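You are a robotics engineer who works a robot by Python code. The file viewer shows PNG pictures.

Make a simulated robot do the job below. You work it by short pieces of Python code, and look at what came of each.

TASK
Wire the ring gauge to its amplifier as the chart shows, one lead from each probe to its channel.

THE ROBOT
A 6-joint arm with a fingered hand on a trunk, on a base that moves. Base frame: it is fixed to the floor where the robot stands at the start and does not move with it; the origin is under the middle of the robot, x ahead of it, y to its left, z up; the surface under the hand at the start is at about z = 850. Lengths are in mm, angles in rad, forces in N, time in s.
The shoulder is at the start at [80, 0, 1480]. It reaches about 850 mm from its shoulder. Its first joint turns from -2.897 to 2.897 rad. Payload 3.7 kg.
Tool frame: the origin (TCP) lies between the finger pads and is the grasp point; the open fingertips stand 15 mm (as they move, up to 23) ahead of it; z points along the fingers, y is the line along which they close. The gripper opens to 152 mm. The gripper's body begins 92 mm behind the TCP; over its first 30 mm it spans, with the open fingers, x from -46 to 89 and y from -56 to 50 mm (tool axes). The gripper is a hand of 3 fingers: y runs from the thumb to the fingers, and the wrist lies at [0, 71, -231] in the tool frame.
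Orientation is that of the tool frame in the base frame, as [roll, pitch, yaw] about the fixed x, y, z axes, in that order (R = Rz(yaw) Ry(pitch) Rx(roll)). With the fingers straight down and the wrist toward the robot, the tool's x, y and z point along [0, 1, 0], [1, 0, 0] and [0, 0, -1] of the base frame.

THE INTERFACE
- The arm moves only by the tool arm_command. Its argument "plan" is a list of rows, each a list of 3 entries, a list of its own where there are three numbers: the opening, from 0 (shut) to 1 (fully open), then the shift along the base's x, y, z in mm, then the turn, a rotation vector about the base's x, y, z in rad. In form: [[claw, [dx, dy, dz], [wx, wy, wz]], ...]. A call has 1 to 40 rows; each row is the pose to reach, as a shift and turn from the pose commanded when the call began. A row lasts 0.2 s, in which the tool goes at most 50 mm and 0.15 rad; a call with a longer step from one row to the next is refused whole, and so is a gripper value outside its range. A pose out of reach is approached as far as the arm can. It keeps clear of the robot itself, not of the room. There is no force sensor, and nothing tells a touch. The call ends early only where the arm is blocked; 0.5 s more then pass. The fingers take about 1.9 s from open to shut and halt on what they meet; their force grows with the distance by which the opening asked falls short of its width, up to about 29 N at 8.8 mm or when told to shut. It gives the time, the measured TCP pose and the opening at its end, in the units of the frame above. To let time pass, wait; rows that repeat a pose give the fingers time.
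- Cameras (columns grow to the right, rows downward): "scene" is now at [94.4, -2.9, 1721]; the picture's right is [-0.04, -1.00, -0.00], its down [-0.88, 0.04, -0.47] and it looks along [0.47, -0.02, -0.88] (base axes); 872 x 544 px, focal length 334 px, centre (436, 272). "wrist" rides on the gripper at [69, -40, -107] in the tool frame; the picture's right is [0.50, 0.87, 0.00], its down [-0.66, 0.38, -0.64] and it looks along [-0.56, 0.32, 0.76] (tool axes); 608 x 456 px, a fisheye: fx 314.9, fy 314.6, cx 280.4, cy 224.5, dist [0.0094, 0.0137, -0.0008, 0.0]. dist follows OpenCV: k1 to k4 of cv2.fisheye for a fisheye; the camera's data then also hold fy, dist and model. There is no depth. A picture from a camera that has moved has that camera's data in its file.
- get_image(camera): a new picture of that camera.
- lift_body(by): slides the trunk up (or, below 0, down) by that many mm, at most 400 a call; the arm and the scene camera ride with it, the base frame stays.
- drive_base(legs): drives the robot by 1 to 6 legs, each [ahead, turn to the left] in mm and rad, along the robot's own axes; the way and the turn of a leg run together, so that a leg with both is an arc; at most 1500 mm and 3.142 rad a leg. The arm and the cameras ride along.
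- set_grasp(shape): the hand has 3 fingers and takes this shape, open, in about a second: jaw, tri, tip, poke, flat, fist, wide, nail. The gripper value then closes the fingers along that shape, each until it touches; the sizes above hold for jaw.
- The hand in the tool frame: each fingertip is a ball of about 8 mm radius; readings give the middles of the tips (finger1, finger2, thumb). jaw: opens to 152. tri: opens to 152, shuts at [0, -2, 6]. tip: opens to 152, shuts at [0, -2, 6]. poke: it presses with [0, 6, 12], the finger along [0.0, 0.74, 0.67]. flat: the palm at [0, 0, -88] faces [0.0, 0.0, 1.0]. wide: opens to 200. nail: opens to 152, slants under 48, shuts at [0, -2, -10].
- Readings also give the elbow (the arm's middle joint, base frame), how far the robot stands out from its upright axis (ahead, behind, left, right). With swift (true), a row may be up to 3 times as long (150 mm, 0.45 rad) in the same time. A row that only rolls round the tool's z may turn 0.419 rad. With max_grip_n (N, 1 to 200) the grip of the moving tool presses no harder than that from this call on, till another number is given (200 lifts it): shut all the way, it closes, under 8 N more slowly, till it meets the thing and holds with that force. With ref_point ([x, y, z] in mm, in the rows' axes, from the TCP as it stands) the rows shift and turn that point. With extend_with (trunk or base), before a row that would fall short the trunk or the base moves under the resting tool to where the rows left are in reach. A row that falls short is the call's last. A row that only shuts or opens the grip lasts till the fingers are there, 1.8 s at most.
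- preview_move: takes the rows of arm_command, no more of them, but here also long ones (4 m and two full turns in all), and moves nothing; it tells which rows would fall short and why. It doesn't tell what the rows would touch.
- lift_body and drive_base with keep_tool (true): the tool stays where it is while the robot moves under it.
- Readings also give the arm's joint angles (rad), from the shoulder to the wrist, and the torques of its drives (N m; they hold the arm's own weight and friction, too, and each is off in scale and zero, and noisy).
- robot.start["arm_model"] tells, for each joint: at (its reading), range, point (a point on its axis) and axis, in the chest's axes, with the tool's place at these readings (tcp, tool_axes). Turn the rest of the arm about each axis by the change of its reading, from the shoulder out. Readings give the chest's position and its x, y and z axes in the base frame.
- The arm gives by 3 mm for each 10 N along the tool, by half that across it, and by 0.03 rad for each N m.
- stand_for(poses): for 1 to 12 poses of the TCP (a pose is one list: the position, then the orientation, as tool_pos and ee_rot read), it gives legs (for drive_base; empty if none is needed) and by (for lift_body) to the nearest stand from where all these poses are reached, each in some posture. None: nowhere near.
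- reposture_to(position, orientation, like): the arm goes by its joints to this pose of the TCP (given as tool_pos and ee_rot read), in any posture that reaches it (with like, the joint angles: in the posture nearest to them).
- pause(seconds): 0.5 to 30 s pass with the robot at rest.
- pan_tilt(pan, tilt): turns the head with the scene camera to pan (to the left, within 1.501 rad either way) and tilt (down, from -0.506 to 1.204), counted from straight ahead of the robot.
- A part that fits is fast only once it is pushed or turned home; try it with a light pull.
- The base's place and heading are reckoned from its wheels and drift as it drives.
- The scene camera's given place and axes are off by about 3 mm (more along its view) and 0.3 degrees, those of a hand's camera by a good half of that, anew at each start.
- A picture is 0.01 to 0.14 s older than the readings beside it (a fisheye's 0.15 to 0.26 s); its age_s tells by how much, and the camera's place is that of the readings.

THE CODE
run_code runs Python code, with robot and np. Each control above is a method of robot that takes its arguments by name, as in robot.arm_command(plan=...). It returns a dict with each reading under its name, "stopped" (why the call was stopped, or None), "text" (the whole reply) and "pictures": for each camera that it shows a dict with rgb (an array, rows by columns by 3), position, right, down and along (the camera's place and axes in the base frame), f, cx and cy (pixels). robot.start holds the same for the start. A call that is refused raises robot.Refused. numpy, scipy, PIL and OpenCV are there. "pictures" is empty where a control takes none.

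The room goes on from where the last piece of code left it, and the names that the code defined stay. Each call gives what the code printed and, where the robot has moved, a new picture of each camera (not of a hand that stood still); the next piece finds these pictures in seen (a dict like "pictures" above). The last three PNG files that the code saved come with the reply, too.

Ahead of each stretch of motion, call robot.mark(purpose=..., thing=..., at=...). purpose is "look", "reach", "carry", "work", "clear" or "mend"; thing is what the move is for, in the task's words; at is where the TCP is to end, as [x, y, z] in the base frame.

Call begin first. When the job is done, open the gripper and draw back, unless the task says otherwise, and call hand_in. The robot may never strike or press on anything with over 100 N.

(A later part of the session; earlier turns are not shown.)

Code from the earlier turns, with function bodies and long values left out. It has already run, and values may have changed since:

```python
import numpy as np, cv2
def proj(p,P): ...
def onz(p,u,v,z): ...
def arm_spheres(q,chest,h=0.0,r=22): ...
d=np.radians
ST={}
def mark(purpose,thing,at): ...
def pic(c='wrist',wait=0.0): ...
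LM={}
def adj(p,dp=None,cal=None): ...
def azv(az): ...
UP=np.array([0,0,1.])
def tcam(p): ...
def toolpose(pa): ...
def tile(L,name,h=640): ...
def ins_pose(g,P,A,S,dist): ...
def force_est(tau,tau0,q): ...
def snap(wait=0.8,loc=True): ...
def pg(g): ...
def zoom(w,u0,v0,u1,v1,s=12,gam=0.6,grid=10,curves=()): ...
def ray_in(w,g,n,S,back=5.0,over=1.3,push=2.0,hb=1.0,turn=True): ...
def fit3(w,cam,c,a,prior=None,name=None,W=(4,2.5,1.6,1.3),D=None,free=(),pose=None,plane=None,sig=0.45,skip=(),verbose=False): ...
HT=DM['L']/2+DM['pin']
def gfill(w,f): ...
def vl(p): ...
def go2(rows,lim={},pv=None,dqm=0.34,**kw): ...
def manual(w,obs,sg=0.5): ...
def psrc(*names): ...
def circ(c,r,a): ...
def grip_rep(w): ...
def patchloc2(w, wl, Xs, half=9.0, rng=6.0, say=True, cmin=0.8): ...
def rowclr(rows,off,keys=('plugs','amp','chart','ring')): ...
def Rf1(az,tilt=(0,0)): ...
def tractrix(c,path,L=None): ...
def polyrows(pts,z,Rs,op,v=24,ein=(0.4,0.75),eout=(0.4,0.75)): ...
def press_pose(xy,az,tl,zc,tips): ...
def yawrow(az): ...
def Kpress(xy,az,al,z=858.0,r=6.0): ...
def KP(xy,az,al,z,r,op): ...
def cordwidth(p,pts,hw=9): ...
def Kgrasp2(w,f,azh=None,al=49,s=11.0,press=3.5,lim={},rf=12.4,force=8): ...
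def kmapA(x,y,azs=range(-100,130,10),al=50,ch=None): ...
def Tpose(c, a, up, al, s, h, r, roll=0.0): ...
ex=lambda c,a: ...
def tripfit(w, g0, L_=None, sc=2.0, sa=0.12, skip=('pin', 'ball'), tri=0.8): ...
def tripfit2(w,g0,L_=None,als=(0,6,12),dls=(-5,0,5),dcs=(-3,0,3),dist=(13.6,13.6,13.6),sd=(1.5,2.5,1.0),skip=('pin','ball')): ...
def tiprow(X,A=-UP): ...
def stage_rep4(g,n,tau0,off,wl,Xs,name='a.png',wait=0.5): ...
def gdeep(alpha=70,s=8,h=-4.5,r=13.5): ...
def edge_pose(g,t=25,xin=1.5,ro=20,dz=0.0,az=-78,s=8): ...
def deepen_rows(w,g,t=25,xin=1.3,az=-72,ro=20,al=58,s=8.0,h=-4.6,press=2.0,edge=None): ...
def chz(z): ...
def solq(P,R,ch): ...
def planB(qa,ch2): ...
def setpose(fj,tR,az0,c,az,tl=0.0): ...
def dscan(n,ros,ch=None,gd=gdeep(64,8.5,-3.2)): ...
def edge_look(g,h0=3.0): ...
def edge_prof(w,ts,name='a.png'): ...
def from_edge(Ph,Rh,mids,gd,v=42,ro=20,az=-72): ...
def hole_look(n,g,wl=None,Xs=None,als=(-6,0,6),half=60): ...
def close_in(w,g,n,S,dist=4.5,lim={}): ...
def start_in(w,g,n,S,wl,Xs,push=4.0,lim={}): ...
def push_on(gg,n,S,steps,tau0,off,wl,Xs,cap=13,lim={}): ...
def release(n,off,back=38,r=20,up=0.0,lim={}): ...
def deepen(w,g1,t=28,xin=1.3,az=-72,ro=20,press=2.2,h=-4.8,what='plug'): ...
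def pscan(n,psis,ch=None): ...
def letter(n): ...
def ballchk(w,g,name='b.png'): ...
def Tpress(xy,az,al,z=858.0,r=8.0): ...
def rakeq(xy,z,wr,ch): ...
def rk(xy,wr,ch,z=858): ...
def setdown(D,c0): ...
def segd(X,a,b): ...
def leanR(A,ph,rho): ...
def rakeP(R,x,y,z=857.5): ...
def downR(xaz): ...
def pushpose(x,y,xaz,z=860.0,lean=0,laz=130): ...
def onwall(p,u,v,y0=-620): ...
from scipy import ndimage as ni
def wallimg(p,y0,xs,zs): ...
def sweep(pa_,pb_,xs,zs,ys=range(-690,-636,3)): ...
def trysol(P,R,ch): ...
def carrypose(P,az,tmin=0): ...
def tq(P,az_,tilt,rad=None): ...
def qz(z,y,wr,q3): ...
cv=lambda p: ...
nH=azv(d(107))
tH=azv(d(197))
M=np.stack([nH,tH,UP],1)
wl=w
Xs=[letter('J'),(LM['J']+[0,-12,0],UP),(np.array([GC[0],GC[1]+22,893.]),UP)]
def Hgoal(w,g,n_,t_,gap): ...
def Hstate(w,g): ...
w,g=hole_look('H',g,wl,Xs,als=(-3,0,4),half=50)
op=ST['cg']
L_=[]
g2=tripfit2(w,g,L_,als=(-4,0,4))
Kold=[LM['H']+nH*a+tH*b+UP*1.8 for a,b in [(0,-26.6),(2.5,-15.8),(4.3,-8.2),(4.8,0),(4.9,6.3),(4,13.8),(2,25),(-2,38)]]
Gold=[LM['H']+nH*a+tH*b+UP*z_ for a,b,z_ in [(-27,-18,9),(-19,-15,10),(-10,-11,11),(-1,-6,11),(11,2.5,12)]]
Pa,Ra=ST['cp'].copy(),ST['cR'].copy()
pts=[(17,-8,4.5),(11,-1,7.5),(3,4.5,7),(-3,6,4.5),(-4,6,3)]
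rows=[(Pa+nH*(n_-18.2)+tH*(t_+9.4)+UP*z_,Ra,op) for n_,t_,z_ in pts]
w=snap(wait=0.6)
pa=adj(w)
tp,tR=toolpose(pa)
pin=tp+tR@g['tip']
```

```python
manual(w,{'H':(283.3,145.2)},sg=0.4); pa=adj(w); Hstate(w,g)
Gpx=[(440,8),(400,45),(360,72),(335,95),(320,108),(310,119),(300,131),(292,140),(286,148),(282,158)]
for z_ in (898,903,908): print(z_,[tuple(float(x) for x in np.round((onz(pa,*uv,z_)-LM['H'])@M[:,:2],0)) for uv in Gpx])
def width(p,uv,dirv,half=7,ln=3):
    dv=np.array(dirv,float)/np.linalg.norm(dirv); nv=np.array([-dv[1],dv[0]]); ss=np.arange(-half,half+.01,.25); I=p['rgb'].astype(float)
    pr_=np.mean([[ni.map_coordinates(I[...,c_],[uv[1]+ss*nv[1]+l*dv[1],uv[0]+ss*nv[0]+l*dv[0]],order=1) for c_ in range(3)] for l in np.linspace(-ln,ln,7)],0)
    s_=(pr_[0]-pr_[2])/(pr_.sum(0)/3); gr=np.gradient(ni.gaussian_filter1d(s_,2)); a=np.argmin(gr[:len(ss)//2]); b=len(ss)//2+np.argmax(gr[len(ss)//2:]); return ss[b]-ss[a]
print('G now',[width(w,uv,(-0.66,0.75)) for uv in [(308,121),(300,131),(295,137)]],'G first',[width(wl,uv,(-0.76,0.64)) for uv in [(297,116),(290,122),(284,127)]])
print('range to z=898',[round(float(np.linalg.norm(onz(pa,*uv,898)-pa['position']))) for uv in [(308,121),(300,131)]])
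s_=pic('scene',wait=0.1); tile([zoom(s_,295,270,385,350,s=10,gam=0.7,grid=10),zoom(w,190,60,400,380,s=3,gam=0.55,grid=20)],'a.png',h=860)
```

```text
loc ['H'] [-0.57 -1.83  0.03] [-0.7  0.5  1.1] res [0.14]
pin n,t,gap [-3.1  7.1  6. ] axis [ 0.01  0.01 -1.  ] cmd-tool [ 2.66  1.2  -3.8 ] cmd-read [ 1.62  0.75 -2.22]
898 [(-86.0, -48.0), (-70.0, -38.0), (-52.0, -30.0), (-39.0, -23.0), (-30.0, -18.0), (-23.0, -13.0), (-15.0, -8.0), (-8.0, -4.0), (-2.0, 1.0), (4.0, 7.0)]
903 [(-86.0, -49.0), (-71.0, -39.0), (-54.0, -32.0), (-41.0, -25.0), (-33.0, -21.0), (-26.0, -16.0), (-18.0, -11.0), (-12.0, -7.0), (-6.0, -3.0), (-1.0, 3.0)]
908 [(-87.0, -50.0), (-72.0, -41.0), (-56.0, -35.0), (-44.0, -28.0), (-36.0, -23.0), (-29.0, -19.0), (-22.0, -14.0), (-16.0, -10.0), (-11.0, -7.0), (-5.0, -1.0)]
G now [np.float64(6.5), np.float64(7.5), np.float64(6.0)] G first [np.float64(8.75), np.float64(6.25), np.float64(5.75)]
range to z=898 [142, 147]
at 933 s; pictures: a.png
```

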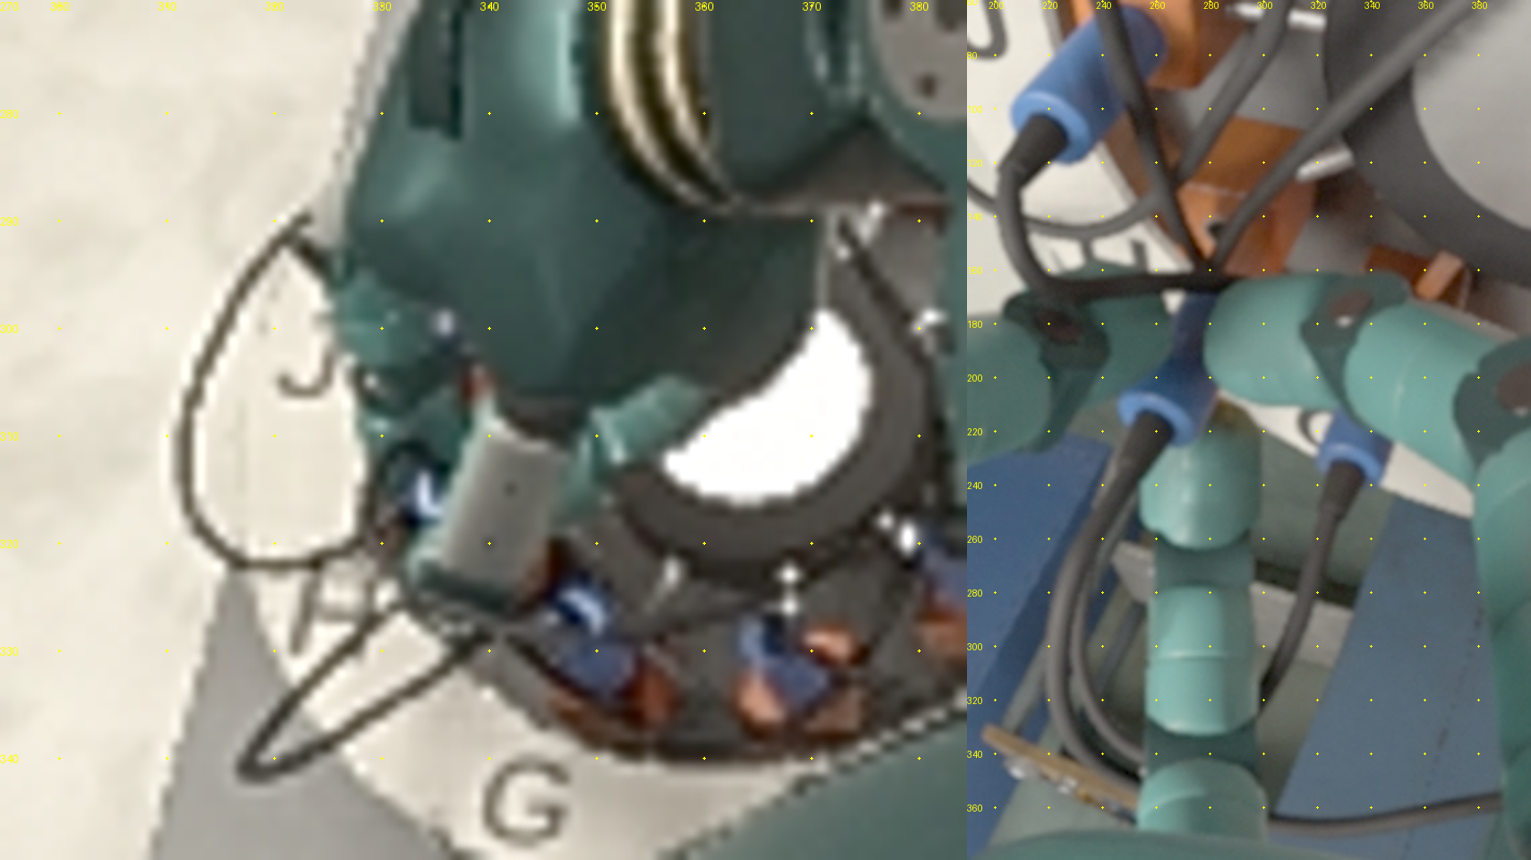

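```python
pscan('H',(-36,-32,-28,-24,-20))
Gnat=np.array([[417.9,262.4,933],[415,262,948],[416.3,265.5,957.5],[416,269.1,967],[416.3,275,974],[416.3,282.8,979],[414.5,293.8,985],[410.8,304,991],[409,316.6,992],[412.7,329.1,980.5],[421.1,335,959],[426.7,327.1,947],[433.8,319.1,934],[443.2,311.6,918.5],[452.1,306,907.5],[458.8,298.9,903]])
for psi in (-68,-36,-32,-28,-24,-20):
    o=[]
    for dist in (40,15,0,-9.5):
        P,R=ins_pose(g,LM['H'],-UP,azv(d(psi)),dist); S=arm_spheres(solq(P,R,ST['chest']),ST['chest'],ST['h'],14.5); S2=np.vstack([S[17:]]+[(S[i]+S[i+1])/2 for i in (18,23,28)])
        dd=np.array([segd(S2[:,:3],a,b)-S2[:,3]-1.7 for a,b in zip(Gnat[:13],Gnat[1:14])]); o.append(round(dd.min()))
    print(psi,o)
tau0=ST['r']['joint torques']; Pa,Ra=ST['cp'].copy(),ST['cR'].copy()
mark('work',"K's cord on probe H: sweep it off the block with the pin",Pa+nH*22-UP*6)
go2([(Pa-UP*3.5-nH*0.5,Ra,op),(Pa-UP*6.0-nH*0.5,Ra,op)],{'ring':0,'plugs':2},max_grip_n=8)
w=snap(wait=0.5); patchloc2(w,wl,Xs,say=False); Hstate(w,g); print('force',force_est(ST['r']['joint torques'],tau0,ST['q'])); grip_rep(w)
tp,tR=toolpose(w); print('kinematic',np.round((tp+tR@g['tip']-LM['H'])@M,1))
```

```text
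H -36 p11/28 c182 a83 q [ 1.03 -1.7   2.23] e0.68 | p5/28 c181 a83 | p1/28 c181 a83
H -32 p11/28 c185 a84 q [ 1.04 -1.75  2.19] e0.71 | p5/28 c184 a84 | p1/28 c184 a84
H -28 p11/28 c188 a86 q [ 1.04 -1.79  2.14] e0.74 | p6/28 c187 a85 | p2/28 c187 a85
H -24 p10/18 c192 a87 q [ 1.04 -1.83  2.1 ] e0.77 | p6/19 c191 a86 | p2/28 c191 a86
H -20 p7/19 c196 a89 q [ 1.03 -1.86  2.05] e0.81 | p2/19 c195 a86 | p1/19 c195 a86
-68 [0, -6, -8, -5]
-36 [6, 2, 2, 0]
-32 [7, 4, 2, 2]
-28 [9, 6, 1, 1]
-24 [10, 8, 0, 0]
-20 [12, 8, -1, 0]
rows 2 q end [-0.19  0.05  1.79  0.87 -1.35  2.61] q5 -1.35..-1.35 q6 2.61..2.62 elbow 0.44 {'ring': (8, 17, 1), 'plugs': (8, 28, 1)}
pin n,t,gap [-3.7  6.6 -0.7] axis [ 0.01  0.01 -1.  ] cmd-tool [ 2.22  1.19 -3.07] cmd-read [ 1.47  1.68 -2.72]
force [-0.17  0.73 -1.78]
gap 15.8 r [10.21 15.03 15.1 ] z [4.4 5.3 4.8] half 12.78
kinematic [-0.6  6.4 -2.7]
at 934 s; pictures: scene, wrist
```

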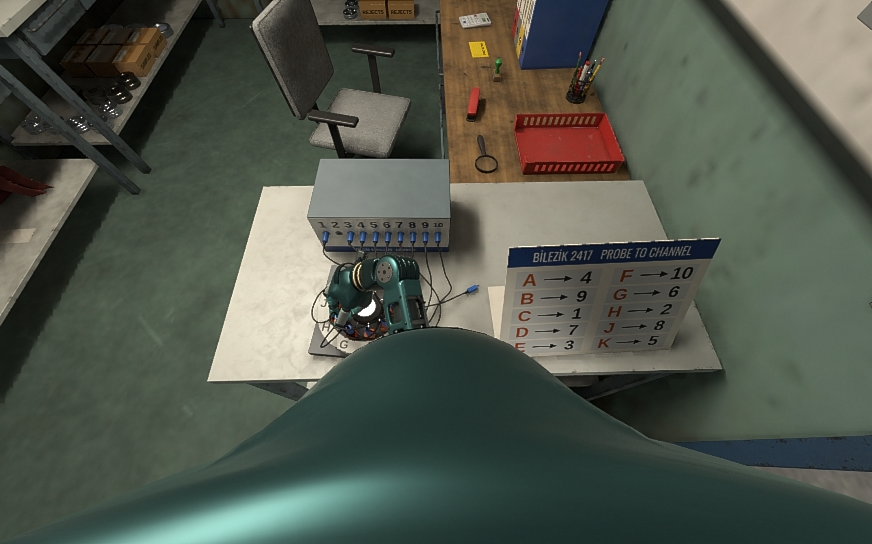

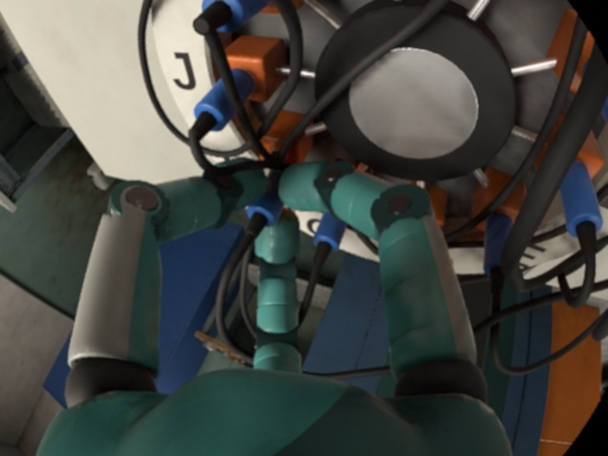

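```python
Pa,Ra=ST['cp'].copy(),ST['cR'].copy()
pts=[(1,6.2,0.2),(6,5.6,0.2),(10.5,4.5,0.1),(14,2.8,-0.6),(17.5,0.5,-0.9),(20.5,-2,-0.9)]
rows=[(Pa+nH*(n_+3.7)+tH*(t_-6.6)+UP*z_,Ra,op) for n_,t_,z_ in pts]
go2(rows,{'ring':0,'plugs':2},max_grip_n=8)
w=snap(wait=0.5); patchloc2(w,wl,Xs[:1]); L_=[]; g2=tripfit2(w,g,L_,als=(-2,0,2)); Hstate(w,g); pa=adj(w); tp,tR=toolpose(pa); pin=tp+tR@g['tip']
L_.append(zoom(w,230,80,400,250,s=5,gam=0.55,grid=20,curves=[(proj(pa,Kold),(255,0,0)),(proj(pa,circ(LM['H'],3,UP)),(0,255,0)),(proj(pa,circ(pin+UP*2.5,2.5,UP)),(0,255,255))])); tile(L_,'a.png',h=750)
```

```text
rows 6 q end [-0.27  0.07  1.76  0.83 -1.28  2.66] q5 -1.33..-1.28 q6 2.62..2.66 elbow 0.44 {'ring': (7, 17, 3), 'plugs': (12, 28, 0)}
[495.3 330.3 894.2] corr 0.99 [0.   0.75]
loc ['_0'] [-0.11 -0.43 -0.21] [-0.6  0.   0.3] res [0.12]
scores [(38.5, 61), (38.0, 61), (38.0, 61), (38.0, 61), (38.0, 61), (38.0, 61)]
c [-2.44 -1.56  9.77] a [0.43 0.23 0.87] tip [ 7.19  3.6  29.33] rms 0.38 40 alpha 60.8 fing [  1.7   -0.04  14.06  -6.17 -12.55  -2.14  -5.58  12.96  -1.79]
[1.3 1.8]
pin n,t,gap [20.  -2.2 -1.4] axis [ 0.    0.01 -1.  ] cmd-tool [ 1.85  1.42 -3.24] cmd-read [ 1.02  0.83 -3.52]
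at 936 s; pictures: scene, wrist, a.png
```

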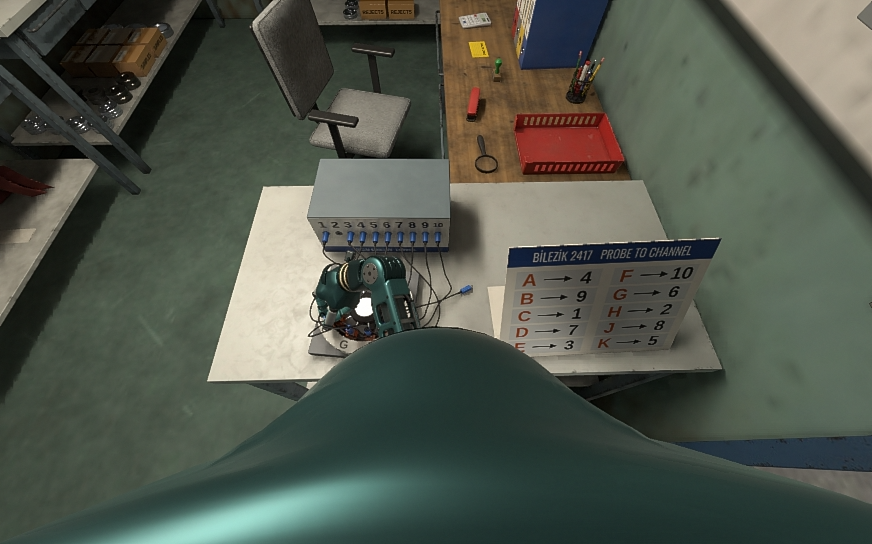

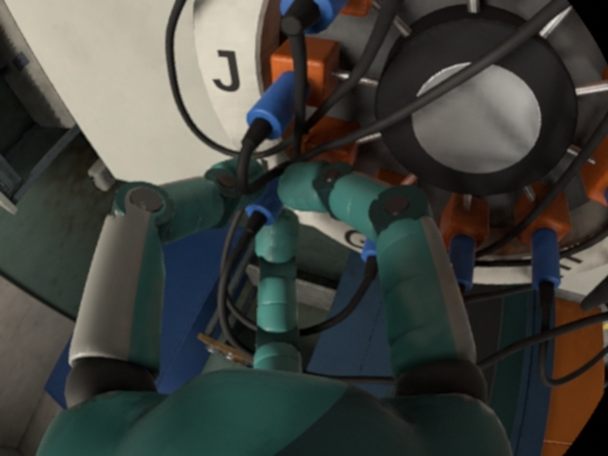

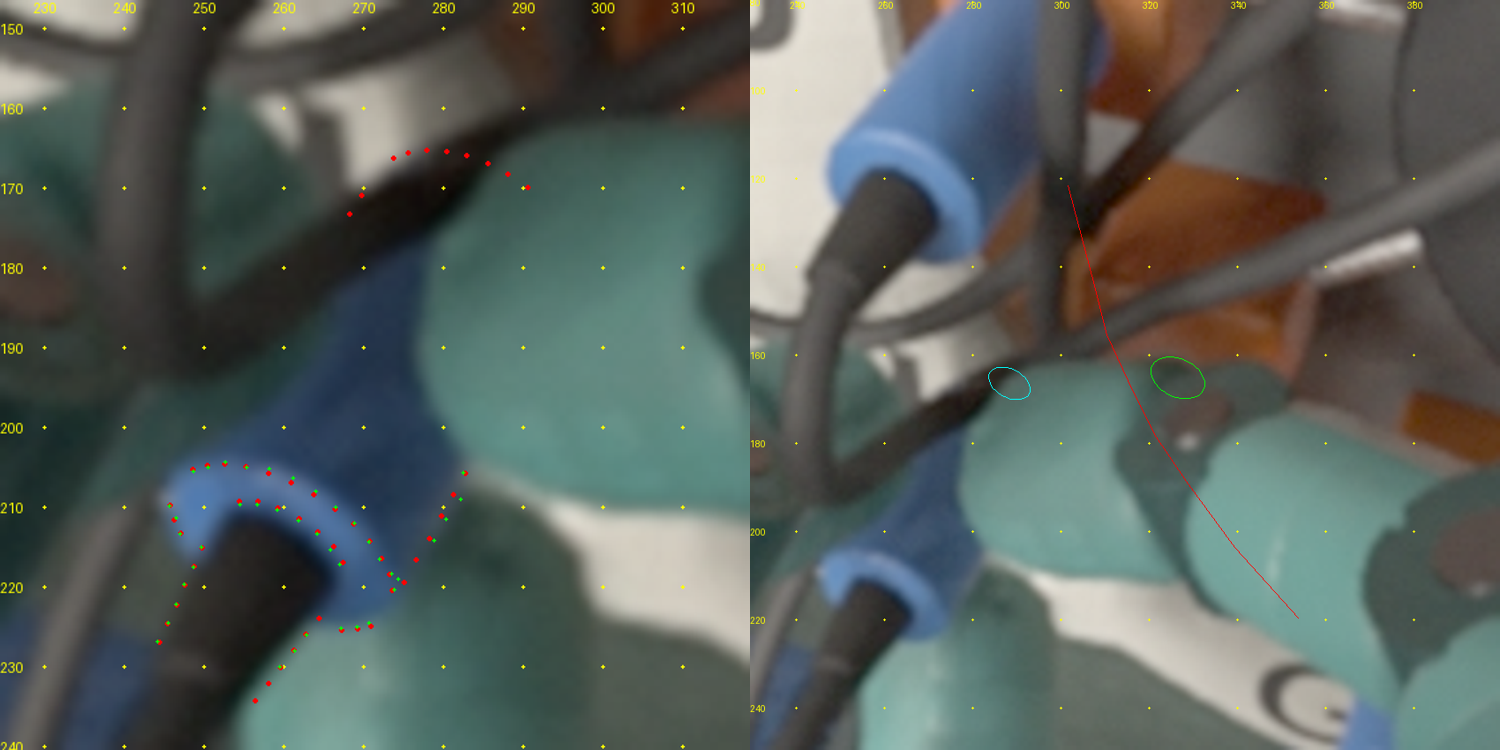

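```python
g=g2; tp,tR=toolpose(adj(w)); off=ST['cp']-tp; dRc=tR.T@ST['cR']
path=[(20,-2,7,-68),(19,-2.5,22,-68),(15,-3,40,-63),(10,-3,52,-55),(5,-2,56,-47),(2,-1,53,-39),(0,0,44,-32),(0,0,31,-28),(0,0,20,-28),(0,0,15,-28)]
rows=[]
for n_,t_,gp,ps in path:
    P,R=ins_pose(g,LM['H']+nH*n_+tH*t_,-UP,azv(d(ps)),gp); rows.append((P+off*[0.6,0.6,0.9],R@dRc,op))
PSH=-28; SH=azv(d(PSH))
mark('carry',"last lead's plug to probe H",rows[-1][0]); go2(rows,{'ring':0,'plugs':2},max_grip_n=8)
w,g=hole_look('H',g,als=(-4,0,4)); Hstate(w,g)
```

```text
rows 10 q end [-0.24  0.37  1.39  1.05 -1.8   2.17] q5 -1.83..-1.28 q6 2.17..2.69 elbow 0.43 {'ring': (16, 17, 0), 'plugs': (11, 18, 9)}
[]
gap 11.3 r [ 9.26 14.41 14.9 ] z [5.4 6.6 5.6] half 12.84
scores [(40.9, 68), (40.8, 67), (40.6, 68), (40.4, 68), (40.2, 67), (39.6, 67)]
c [-3.79 -1.3   9.6 ] a [0.29 0.25 0.92] tip [ 2.72  4.33 30.28] rms 0.33 39 alpha 67.4 fing [  1.08   0.42  13.8   -3.03 -12.12  -1.61  -5.95  13.38  -1.58]
[1.4 1.8]
tip: depth -15.00  right 0.10  down/near 5.04 | tilt 1.0 8.6 deg | cmd-tool [ 1.63  0.23 -1.95]
pin n,t,gap [ 1.4  4.8 15. ] axis [ 0.03  0.15 -0.99] cmd-tool [ 1.63  0.23 -1.95] cmd-read [ 0.31  0.49 -2.06]
at 939 s; pictures: scene, wrist, a.png
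```

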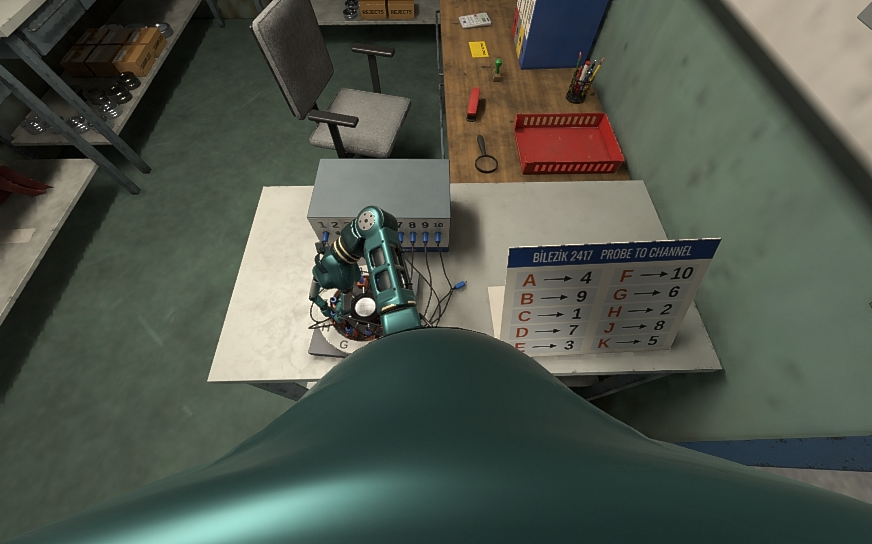

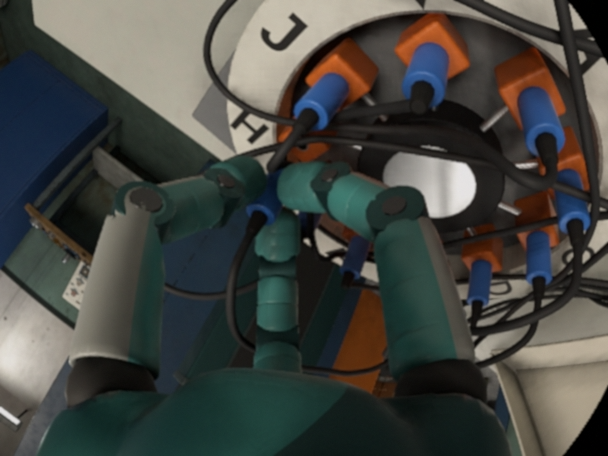

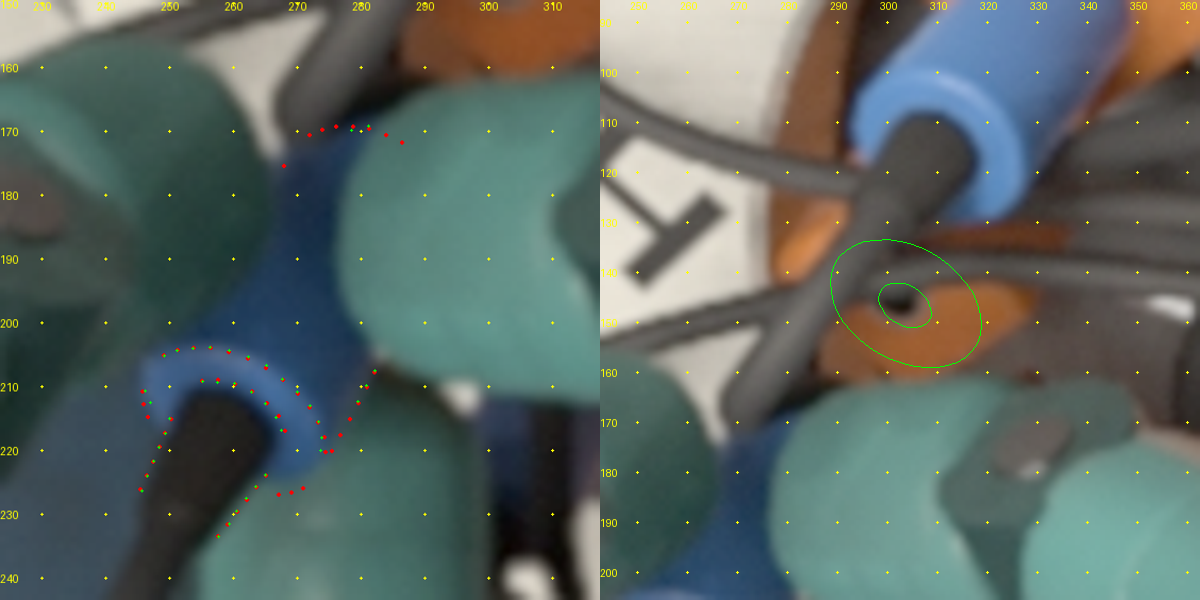

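```python
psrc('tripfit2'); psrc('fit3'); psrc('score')
manual(w,{'H':(302.3,145.6)},sg=0.4); pa=adj(w)
for z_ in (898,903,908): print(z_,[tuple(float(x) for x in np.round((onz(pa,*uv,z_)-LM['H'])@M[:,:2],0)) for uv in [(360,140),(335,138),(315,137.5),(303,138.5),(285,145),(265,150),(245,154)]])
zoom(w,235,120,335,240,s=8,gam=0.5,grid=10).save('a.png')
```

```text
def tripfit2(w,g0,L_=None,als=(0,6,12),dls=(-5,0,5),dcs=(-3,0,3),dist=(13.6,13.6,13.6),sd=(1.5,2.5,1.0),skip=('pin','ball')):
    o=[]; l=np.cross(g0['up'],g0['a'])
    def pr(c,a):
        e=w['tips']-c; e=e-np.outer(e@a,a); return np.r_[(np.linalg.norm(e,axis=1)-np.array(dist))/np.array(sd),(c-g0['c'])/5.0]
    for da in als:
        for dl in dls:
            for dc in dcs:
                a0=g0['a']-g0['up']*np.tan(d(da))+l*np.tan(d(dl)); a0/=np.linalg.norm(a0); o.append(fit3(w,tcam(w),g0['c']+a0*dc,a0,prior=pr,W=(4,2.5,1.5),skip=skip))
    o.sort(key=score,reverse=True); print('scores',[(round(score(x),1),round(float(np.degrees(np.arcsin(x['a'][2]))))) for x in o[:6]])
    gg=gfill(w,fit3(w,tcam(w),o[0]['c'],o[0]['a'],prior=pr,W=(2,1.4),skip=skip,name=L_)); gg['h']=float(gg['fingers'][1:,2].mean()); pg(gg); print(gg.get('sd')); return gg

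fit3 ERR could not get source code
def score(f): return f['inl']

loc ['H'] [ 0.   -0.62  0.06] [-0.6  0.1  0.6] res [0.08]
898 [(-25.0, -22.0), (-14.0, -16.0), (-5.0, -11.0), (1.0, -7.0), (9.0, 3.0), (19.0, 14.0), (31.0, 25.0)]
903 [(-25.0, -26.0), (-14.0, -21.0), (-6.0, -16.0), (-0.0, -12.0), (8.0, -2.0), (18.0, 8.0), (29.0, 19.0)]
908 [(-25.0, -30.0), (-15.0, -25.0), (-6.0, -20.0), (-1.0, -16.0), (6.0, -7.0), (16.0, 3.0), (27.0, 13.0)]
at 939 s; pictures: a.png
```

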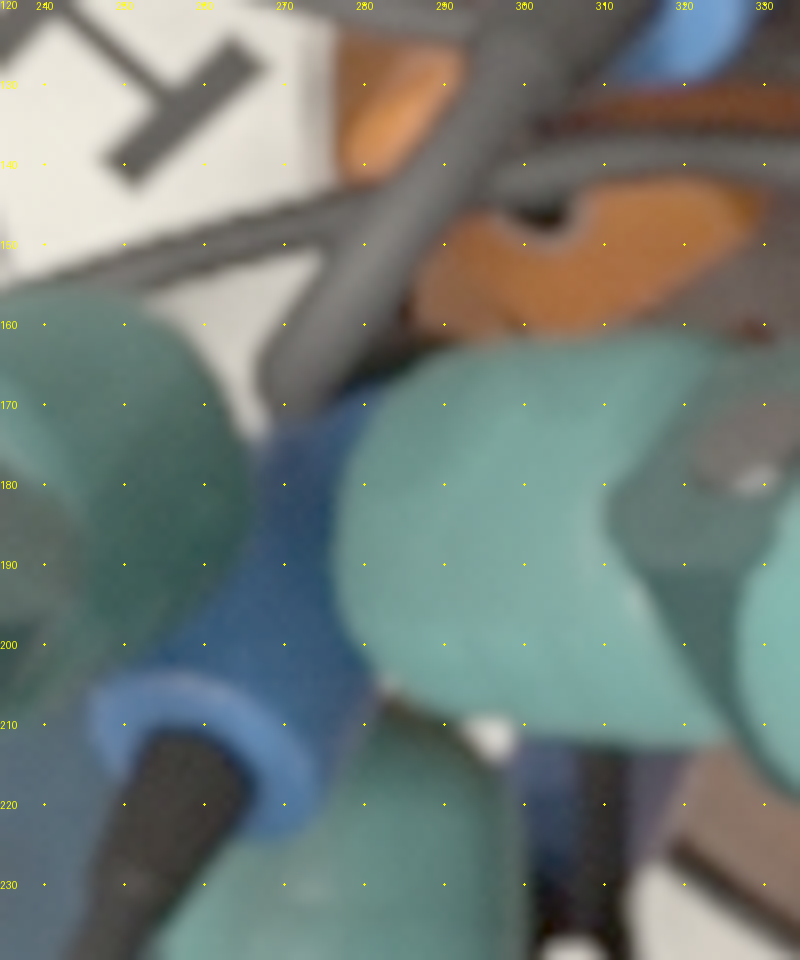

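```python
import types
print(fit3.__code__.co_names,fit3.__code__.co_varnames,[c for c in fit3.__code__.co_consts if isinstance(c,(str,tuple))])
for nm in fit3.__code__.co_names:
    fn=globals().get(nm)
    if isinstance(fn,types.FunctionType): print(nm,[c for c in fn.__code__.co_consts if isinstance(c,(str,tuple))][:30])
s_=pic('scene',wait=0.1); zoom(s_,295,275,375,345,s=11,gam=0.7,grid=10,curves=[(proj(s_,circ(LM['H'],r_,UP)),(0,255,0)) for r_ in (3,)]).save('a.png')
```

```text
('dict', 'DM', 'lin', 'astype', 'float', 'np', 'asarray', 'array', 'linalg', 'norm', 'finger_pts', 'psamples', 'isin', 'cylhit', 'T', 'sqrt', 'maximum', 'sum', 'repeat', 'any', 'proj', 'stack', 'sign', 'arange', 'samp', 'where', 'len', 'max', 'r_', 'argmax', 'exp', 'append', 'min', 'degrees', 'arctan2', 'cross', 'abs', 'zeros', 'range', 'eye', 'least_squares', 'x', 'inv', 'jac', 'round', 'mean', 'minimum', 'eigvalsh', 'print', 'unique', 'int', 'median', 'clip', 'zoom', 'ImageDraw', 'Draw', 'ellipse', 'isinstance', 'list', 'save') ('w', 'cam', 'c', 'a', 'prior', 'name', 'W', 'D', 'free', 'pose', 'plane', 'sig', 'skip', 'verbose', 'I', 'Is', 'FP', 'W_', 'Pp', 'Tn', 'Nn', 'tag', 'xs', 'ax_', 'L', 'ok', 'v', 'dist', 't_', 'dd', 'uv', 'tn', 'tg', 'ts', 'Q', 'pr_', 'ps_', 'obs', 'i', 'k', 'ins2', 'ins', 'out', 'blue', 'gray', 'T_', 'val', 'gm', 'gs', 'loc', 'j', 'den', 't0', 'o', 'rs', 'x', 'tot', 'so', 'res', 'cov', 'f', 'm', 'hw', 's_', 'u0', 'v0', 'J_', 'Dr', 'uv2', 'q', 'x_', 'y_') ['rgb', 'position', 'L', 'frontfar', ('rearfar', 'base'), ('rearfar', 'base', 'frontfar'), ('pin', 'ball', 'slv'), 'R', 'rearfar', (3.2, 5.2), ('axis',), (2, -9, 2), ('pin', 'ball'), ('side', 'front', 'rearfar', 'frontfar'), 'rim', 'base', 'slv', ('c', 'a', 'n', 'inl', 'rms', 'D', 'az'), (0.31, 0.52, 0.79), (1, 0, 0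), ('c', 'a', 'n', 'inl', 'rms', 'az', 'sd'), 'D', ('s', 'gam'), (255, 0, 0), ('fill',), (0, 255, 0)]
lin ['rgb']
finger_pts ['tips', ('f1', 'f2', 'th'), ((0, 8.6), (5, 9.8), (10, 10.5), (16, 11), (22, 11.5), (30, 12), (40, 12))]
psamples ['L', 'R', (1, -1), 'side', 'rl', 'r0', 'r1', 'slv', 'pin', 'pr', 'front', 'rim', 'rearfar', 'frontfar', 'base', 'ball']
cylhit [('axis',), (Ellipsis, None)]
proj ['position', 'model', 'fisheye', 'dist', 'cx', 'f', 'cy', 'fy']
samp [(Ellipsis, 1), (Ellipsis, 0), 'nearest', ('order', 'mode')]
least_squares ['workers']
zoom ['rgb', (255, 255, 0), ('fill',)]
at 939 s; pictures: a.png
```

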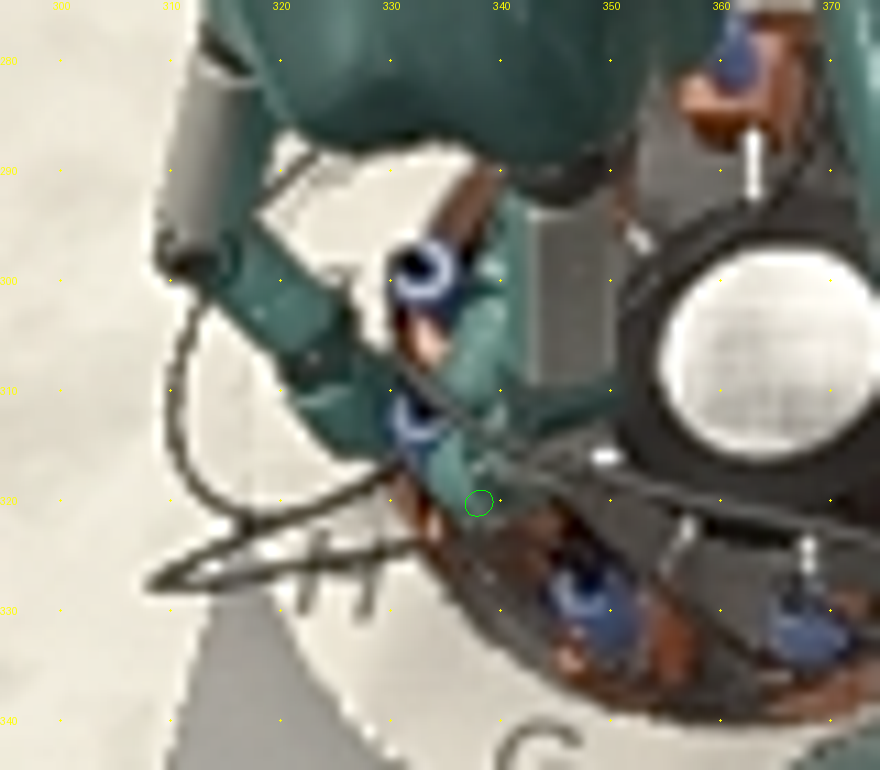

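```python
SKP=('pin','ball','front','frontfar')
g0=dict(g2); L_=[]
for p_ in (wl,w):
    gx=tripfit2(p_,g0,L_,als=(-5,0,5),skip=SKP)
gA=gx
def ovl(p,gx):
    tc=tcam(p); a=gx['a']; c=gx['c']; cv=[(proj(tc,circ(c-a*12.85,6.85,a)),(255,0,0)),(proj(tc,circ(c+a*12.85,6.85,a)),(0,255,0)),(proj(tc,circ(c-a*22.85,2.85,a)),(255,255,0)),(proj(tc,circ(c-a*12.85,4,a)),(255,255,0))]
    return zoom(p,235,155,300,245,s=8,gam=0.5,grid=10,curves=cv)
tile([ovl(w,gA),ovl(w,g2),ovl(w,g)],'a.png',h=720); Hstate(w,gA); Hstate(w,g2)
```

```text
scores [(39.7, 61), (39.3, 61), (39.1, 61), (39.1, 61), (39.1, 61), (39.1, 61)]
c [-2.26 -1.69  8.85] a [0.44 0.19 0.88] tip [ 7.61  2.56 28.51] rms 0.38 44 alpha 61.3 fing [  2.28  -0.34  13.56  -6.5  -12.46  -3.22  -5.11  13.05  -2.24]
[1.3 1.8]
scores [(39.5, 67), (38.7, 67), (38.5, 65), (38.4, 65), (37.9, 65), (37.9, 65)]
c [-3.55 -1.19  9.93] a [0.32 0.25 0.91] tip [ 3.64  4.37 30.41] rms 0.32 38 alpha 66.1 fing [  1.04   0.38  13.66  -3.7  -12.11  -1.61  -6.16  13.44  -1.55]
[1.4 3.2]
pin n,t,gap [ 0.5  4.3 14.6] axis [ 0.02  0.12 -0.99] cmd-tool [ 1.62  0.97 -2.02] cmd-read [ 0.31  0.49 -2.06]
pin n,t,gap [ 0.2  0.6 14.1] axis [ 0.  0. -1.] cmd-tool [ 1.62  0.97 -2.02] cmd-read [ 0.31  0.49 -2.06]
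at 939 s; pictures: a.png
```

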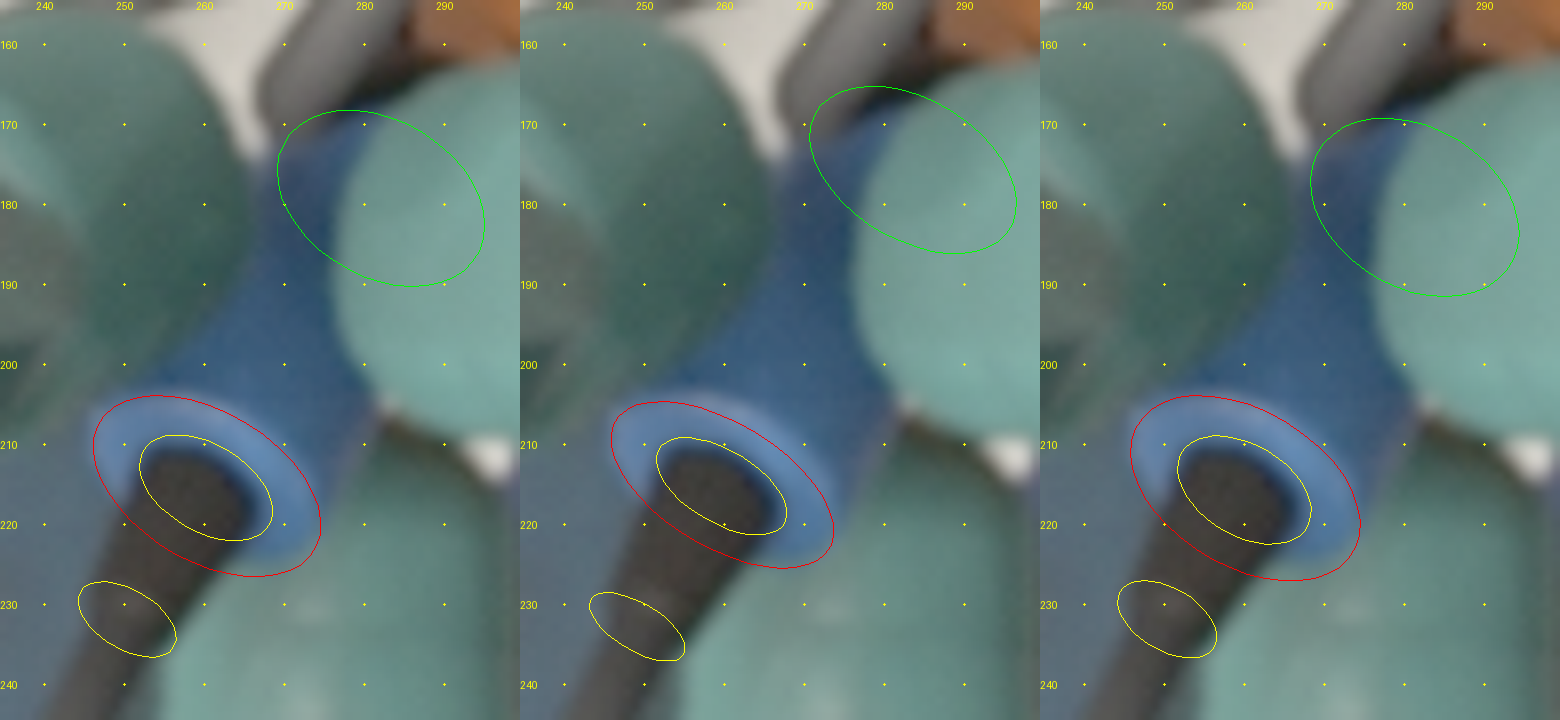

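```python
def blend(ga,gb,u):
    a=ga['a']*(1-u)+gb['a']*u; a/=np.linalg.norm(a); return gfill(w,dict(c=ga['c']*(1-u)+gb['c']*u,a=a,rms=0.35,n=38))
g=blend(g2,gA,0.28); pg(g); Hstate(w,g)
wl=w; Xs=[letter('J'),letter('H'),(LM['K']+[8,0,0],UP)]
P,R=Hgoal(w,g,-0.8,1.5,4.0); Pa,Ra=ST['cp'].copy(),ST['cR'].copy(); sd_=(-nH*0.6+tH*0.8)
rows=[(Pa+(P-Pa)*0.4+sd_*2.0,R,op),(Pa+(P-Pa)*0.85+sd_*1.5,R,op),(P,R,op)]
go2(rows,{'ring':0,'plugs':2},max_grip_n=8)
w=snap(wait=0.6); patchloc2(w,wl,Xs); grip_rep(w); Hstate(w,g); pa=adj(w); tc=tcam(w); b=g['c']+g['a']*(HT-2.55); m=proj(tc,b); th=np.linspace(0,2*np.pi,40); rr=2.55*315/np.linalg.norm(b-tc['position'])
tile([zoom(w,250,120,330,200,s=10,gam=0.5,grid=10,curves=[(proj(pa,circ(LM['H'],3,UP)),(0,255,0)),(m+rr*np.stack([np.cos(th),np.sin(th)],1),(0,255,255))]),ovl(w,g)],'a.png',h=800)
```

```text
c [-2.75 -1.45  9.82] a [0.4  0.24 0.89] tip [ 6.21  3.82 29.66] rms 0.35 38 alpha 62.3 fing [  1.83  -0.31  13.    -4.56 -12.55  -1.86  -5.72  13.1   -1.73]
pin n,t,gap [ 0.3  1.6 14.2] axis [ 0.01  0.04 -1.  ] cmd-tool [ 1.62  0.97 -2.02] cmd-read [ 0.31  0.49 -2.06]
rows 3 q end [-0.24  0.35  1.4   1.03 -1.78  2.13] q5 -1.80..-1.78 q6 2.13..2.15 elbow 0.73 {'ring': (14, 17, 2), 'plugs': (12, 28, 1)}
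[495.3 330.3 894.2] corr 1.00 [0.5 1.5]
[436.1 320.8 894.2] corr 0.99 [0.  1.5]
[538.  282.8 896.3] corr 0.99 [0.75 1.25]
loc ['_0', '_1', '_2'] [-0.78 -1.25 -0.47] [-0.9 -0.1  0.3] res [0.08 0.25 0.17]
gap 11.3 r [ 9.26 14.41 14.9 ] z [5.4 6.6 5.6] half 12.84
pin n,t,gap [-1.4  2.9  4.5] axis [-0.01 -0.   -1.  ] cmd-tool [ 2.95  1.8  -2.54] cmd-read [ 1.48  0.18 -2.64]
at 940 s; pictures: scene, wrist, a.png
```

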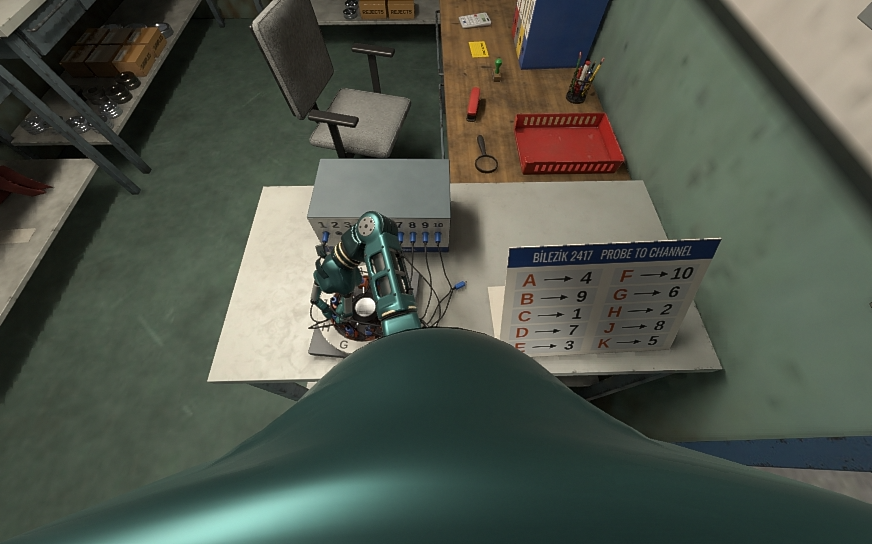

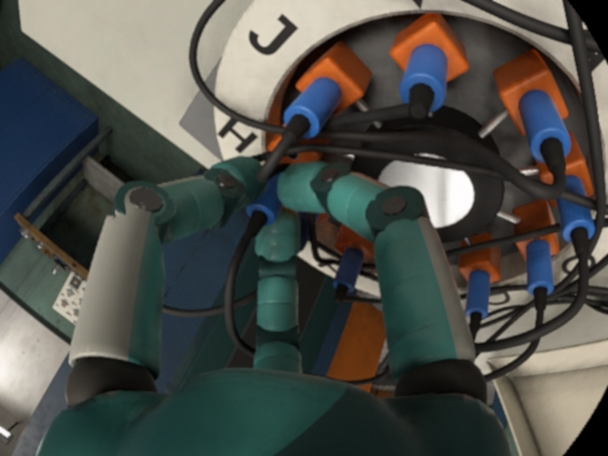

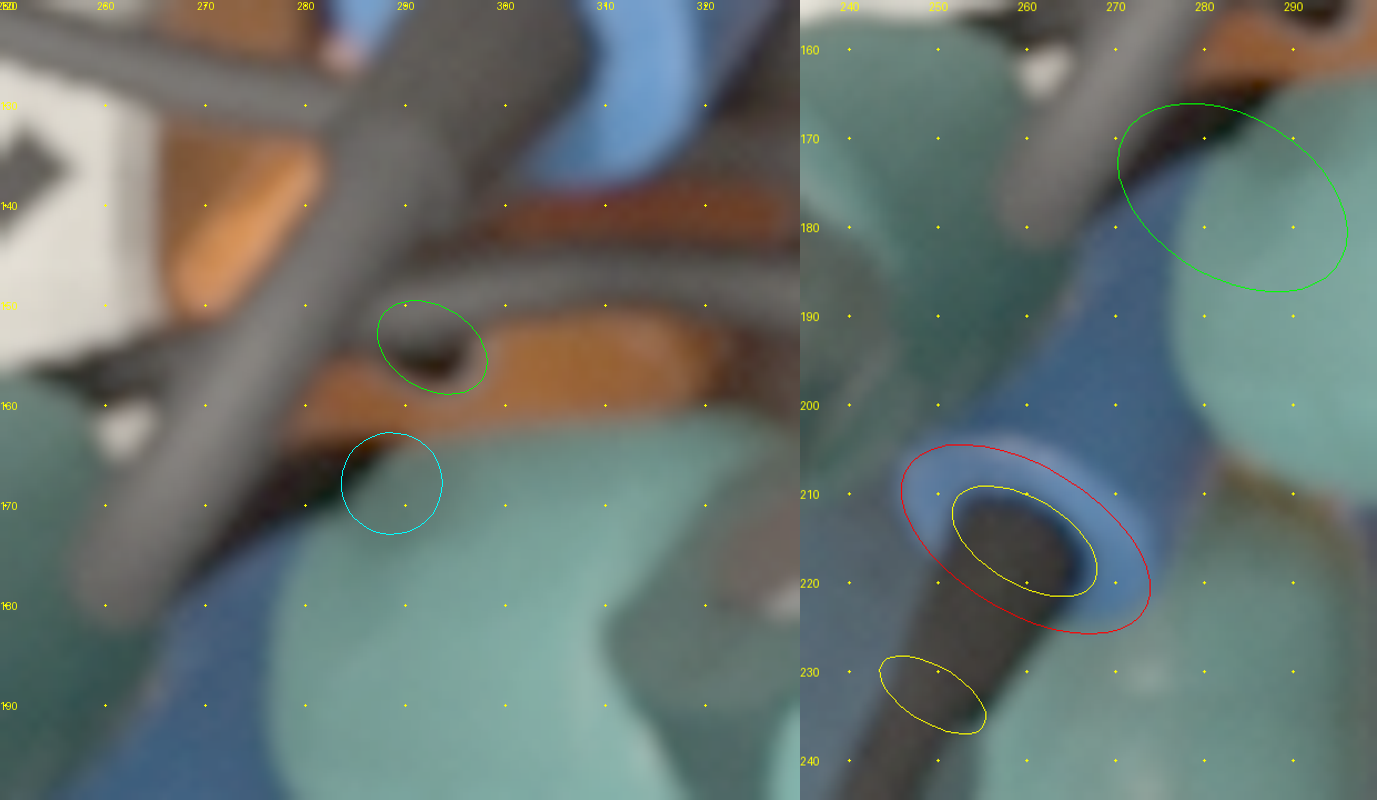

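```python
g=blend(g2,gA,0.35); pg(g)
m=proj(adj(w),LM['H']); manual(w,{'H':(m[0]-0.4,m[1]-0.2)},sg=0.4); Hstate(w,g)
wl=w
rows=ray_in(w,g,'H',SH,back=1.5,over=0.6,push=3.5); rows=[rows[0]]+rows[2:]; tau0=ST['r']['joint torques']; off=ST['cp']-toolpose(adj(w))[0]
mark('work','plug into probe H',rows[-1][0]); go2(rows,{'ring':-3,'plugs':2},pv=False,max_grip_n=9)
def Hrep(g,name='a.png'):
    w=snap(wait=0.5); patchloc2(w,wl,Xs,say=False); tp,tR=toolpose(adj(w))
    print('dp',w.get('dp',[0])[:3],'force',force_est(ST['r']['joint torques'],tau0,ST['q'])@M,'lag',(ST['cp']-tp-off)@M); grip_rep(w); Hstate(w,g)
    pa=adj(w); tile([zoom(w,245,125,325,205,s=9,gam=0.5,grid=10,curves=[(proj(pa,circ(LM['H'],r_,UP)),(0,255,0)) for r_ in (3,6.85)]),ovl(w,g)],name,h=720); return w
w=Hrep(g)
```

```text
c [-2.83 -1.43  9.83] a [0.39 0.24 0.89] tip [ 5.96  3.88 29.74] rms 0.35 38 alpha 62.7 fing [  1.76  -0.24  13.07  -4.47 -12.51  -1.84  -5.76  13.13  -1.71]
loc ['H'] [-0.05 -1.29  0.12] [-0.8  0.2  0.7] res [0.1]
pin n,t,gap [-1.7  2.5  5.1] axis [-0.01  0.   -1.  ] cmd-tool [ 2.23  1.87 -3.16] cmd-read [ 1.48  0.18 -2.64]
ray [-0.73 -0.1  -0.67] turn [ 0.4 -0.1 -0. ]
rows 4 q end [-0.24  0.35  1.35  1.03 -1.76  2.09] q5 -1.76..-1.76 q6 2.09..2.10 elbow 0.74 {'gauge': (28, 17, 3), 'ring': (4, 17, 3), 'plugs': (6, 18, 0)}
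dp [-0.22 -0.2   0.68] force [ 0.62 -0.1  -5.43] lag [-0.29  2.19 -1.92]
gap 11.6 r [ 7.93 14.41 14.41] z [3.9 6.6 6.2] half 12.66
pin n,t,gap [ 0.5 -1.8 -3.5] axis [ 0.01 -0.   -1.  ] cmd-tool [ 0.23  0.95 -5.08] cmd-read [-0.92  0.75 -5.59]
at 941 s; pictures: scene, wrist, a.png
```

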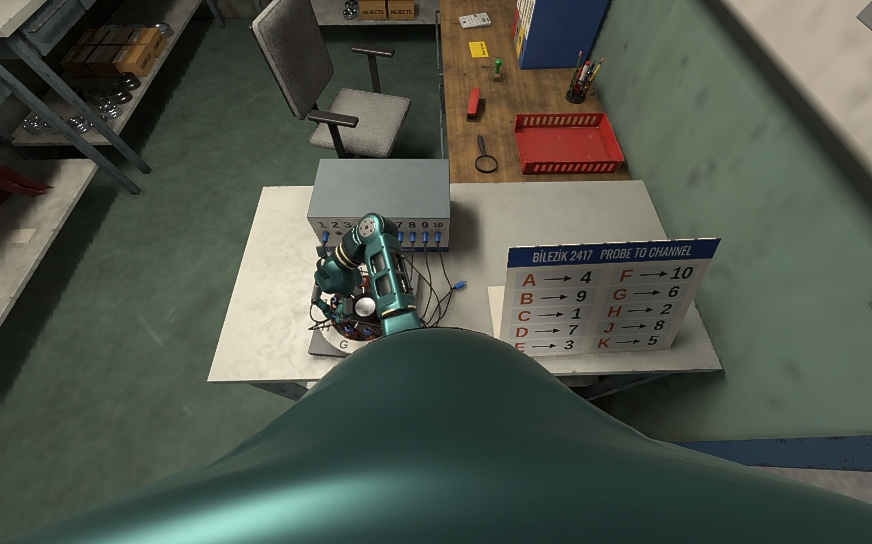

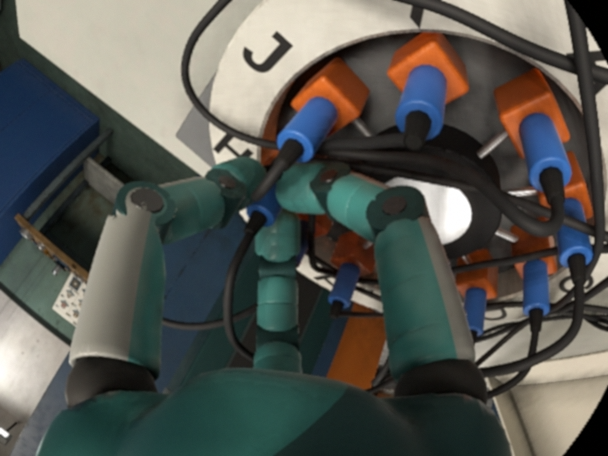

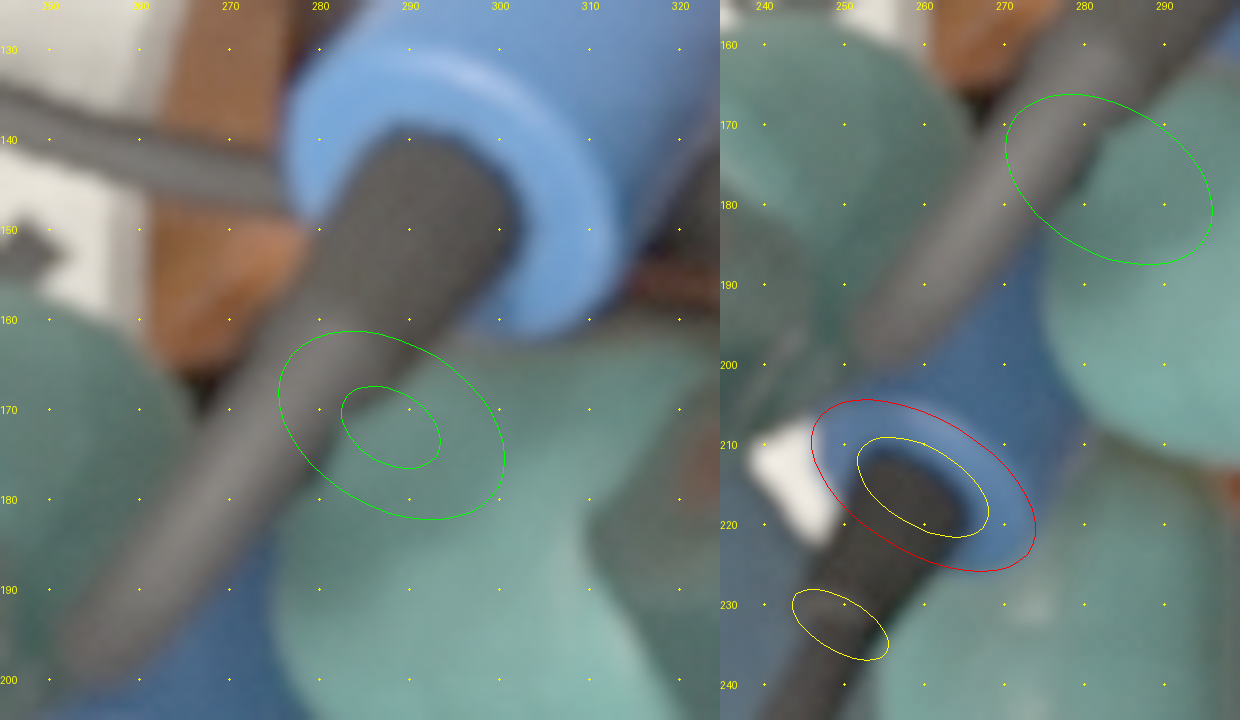

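```python
Pa,Ra=ST['cp'].copy(),ST['cR'].copy()
go2([(Pa-UP*x-SH*y,Ra,ST['cg']) for x,y in ((2.5,.6),(6,1),(9,1))],{'ring':-12,'plugs':0},pv=False,max_grip_n=13)
w=Hrep(g)
```

```text
rows 3 q end [-0.24  0.36  1.31  1.03 -1.74  2.05] q5 -1.75..-1.74 q6 2.05..2.08 elbow 0.75 {'gauge': (19, 17, 2), 'ring': (-5, 17, 2), 'plugs': (7, 18, 0)}
dp [-0.82 -0.65 -0.64] force [  2.63   0.33 -12.55] lag [ 0.7   3.15 -4.58]
gap 12.0 r [ 8.77 13.52 14.41] z [2.9 5.  6.2] half 12.16
pin n,t,gap [ 0.2 -2.1 -9.9] axis [ 0.01 -0.   -1.  ] cmd-tool [-0.98  1.62 -7.74] cmd-read [-0.5   0.72 -6.79]
at 942 s; pictures: scene, wrist, a.png
```

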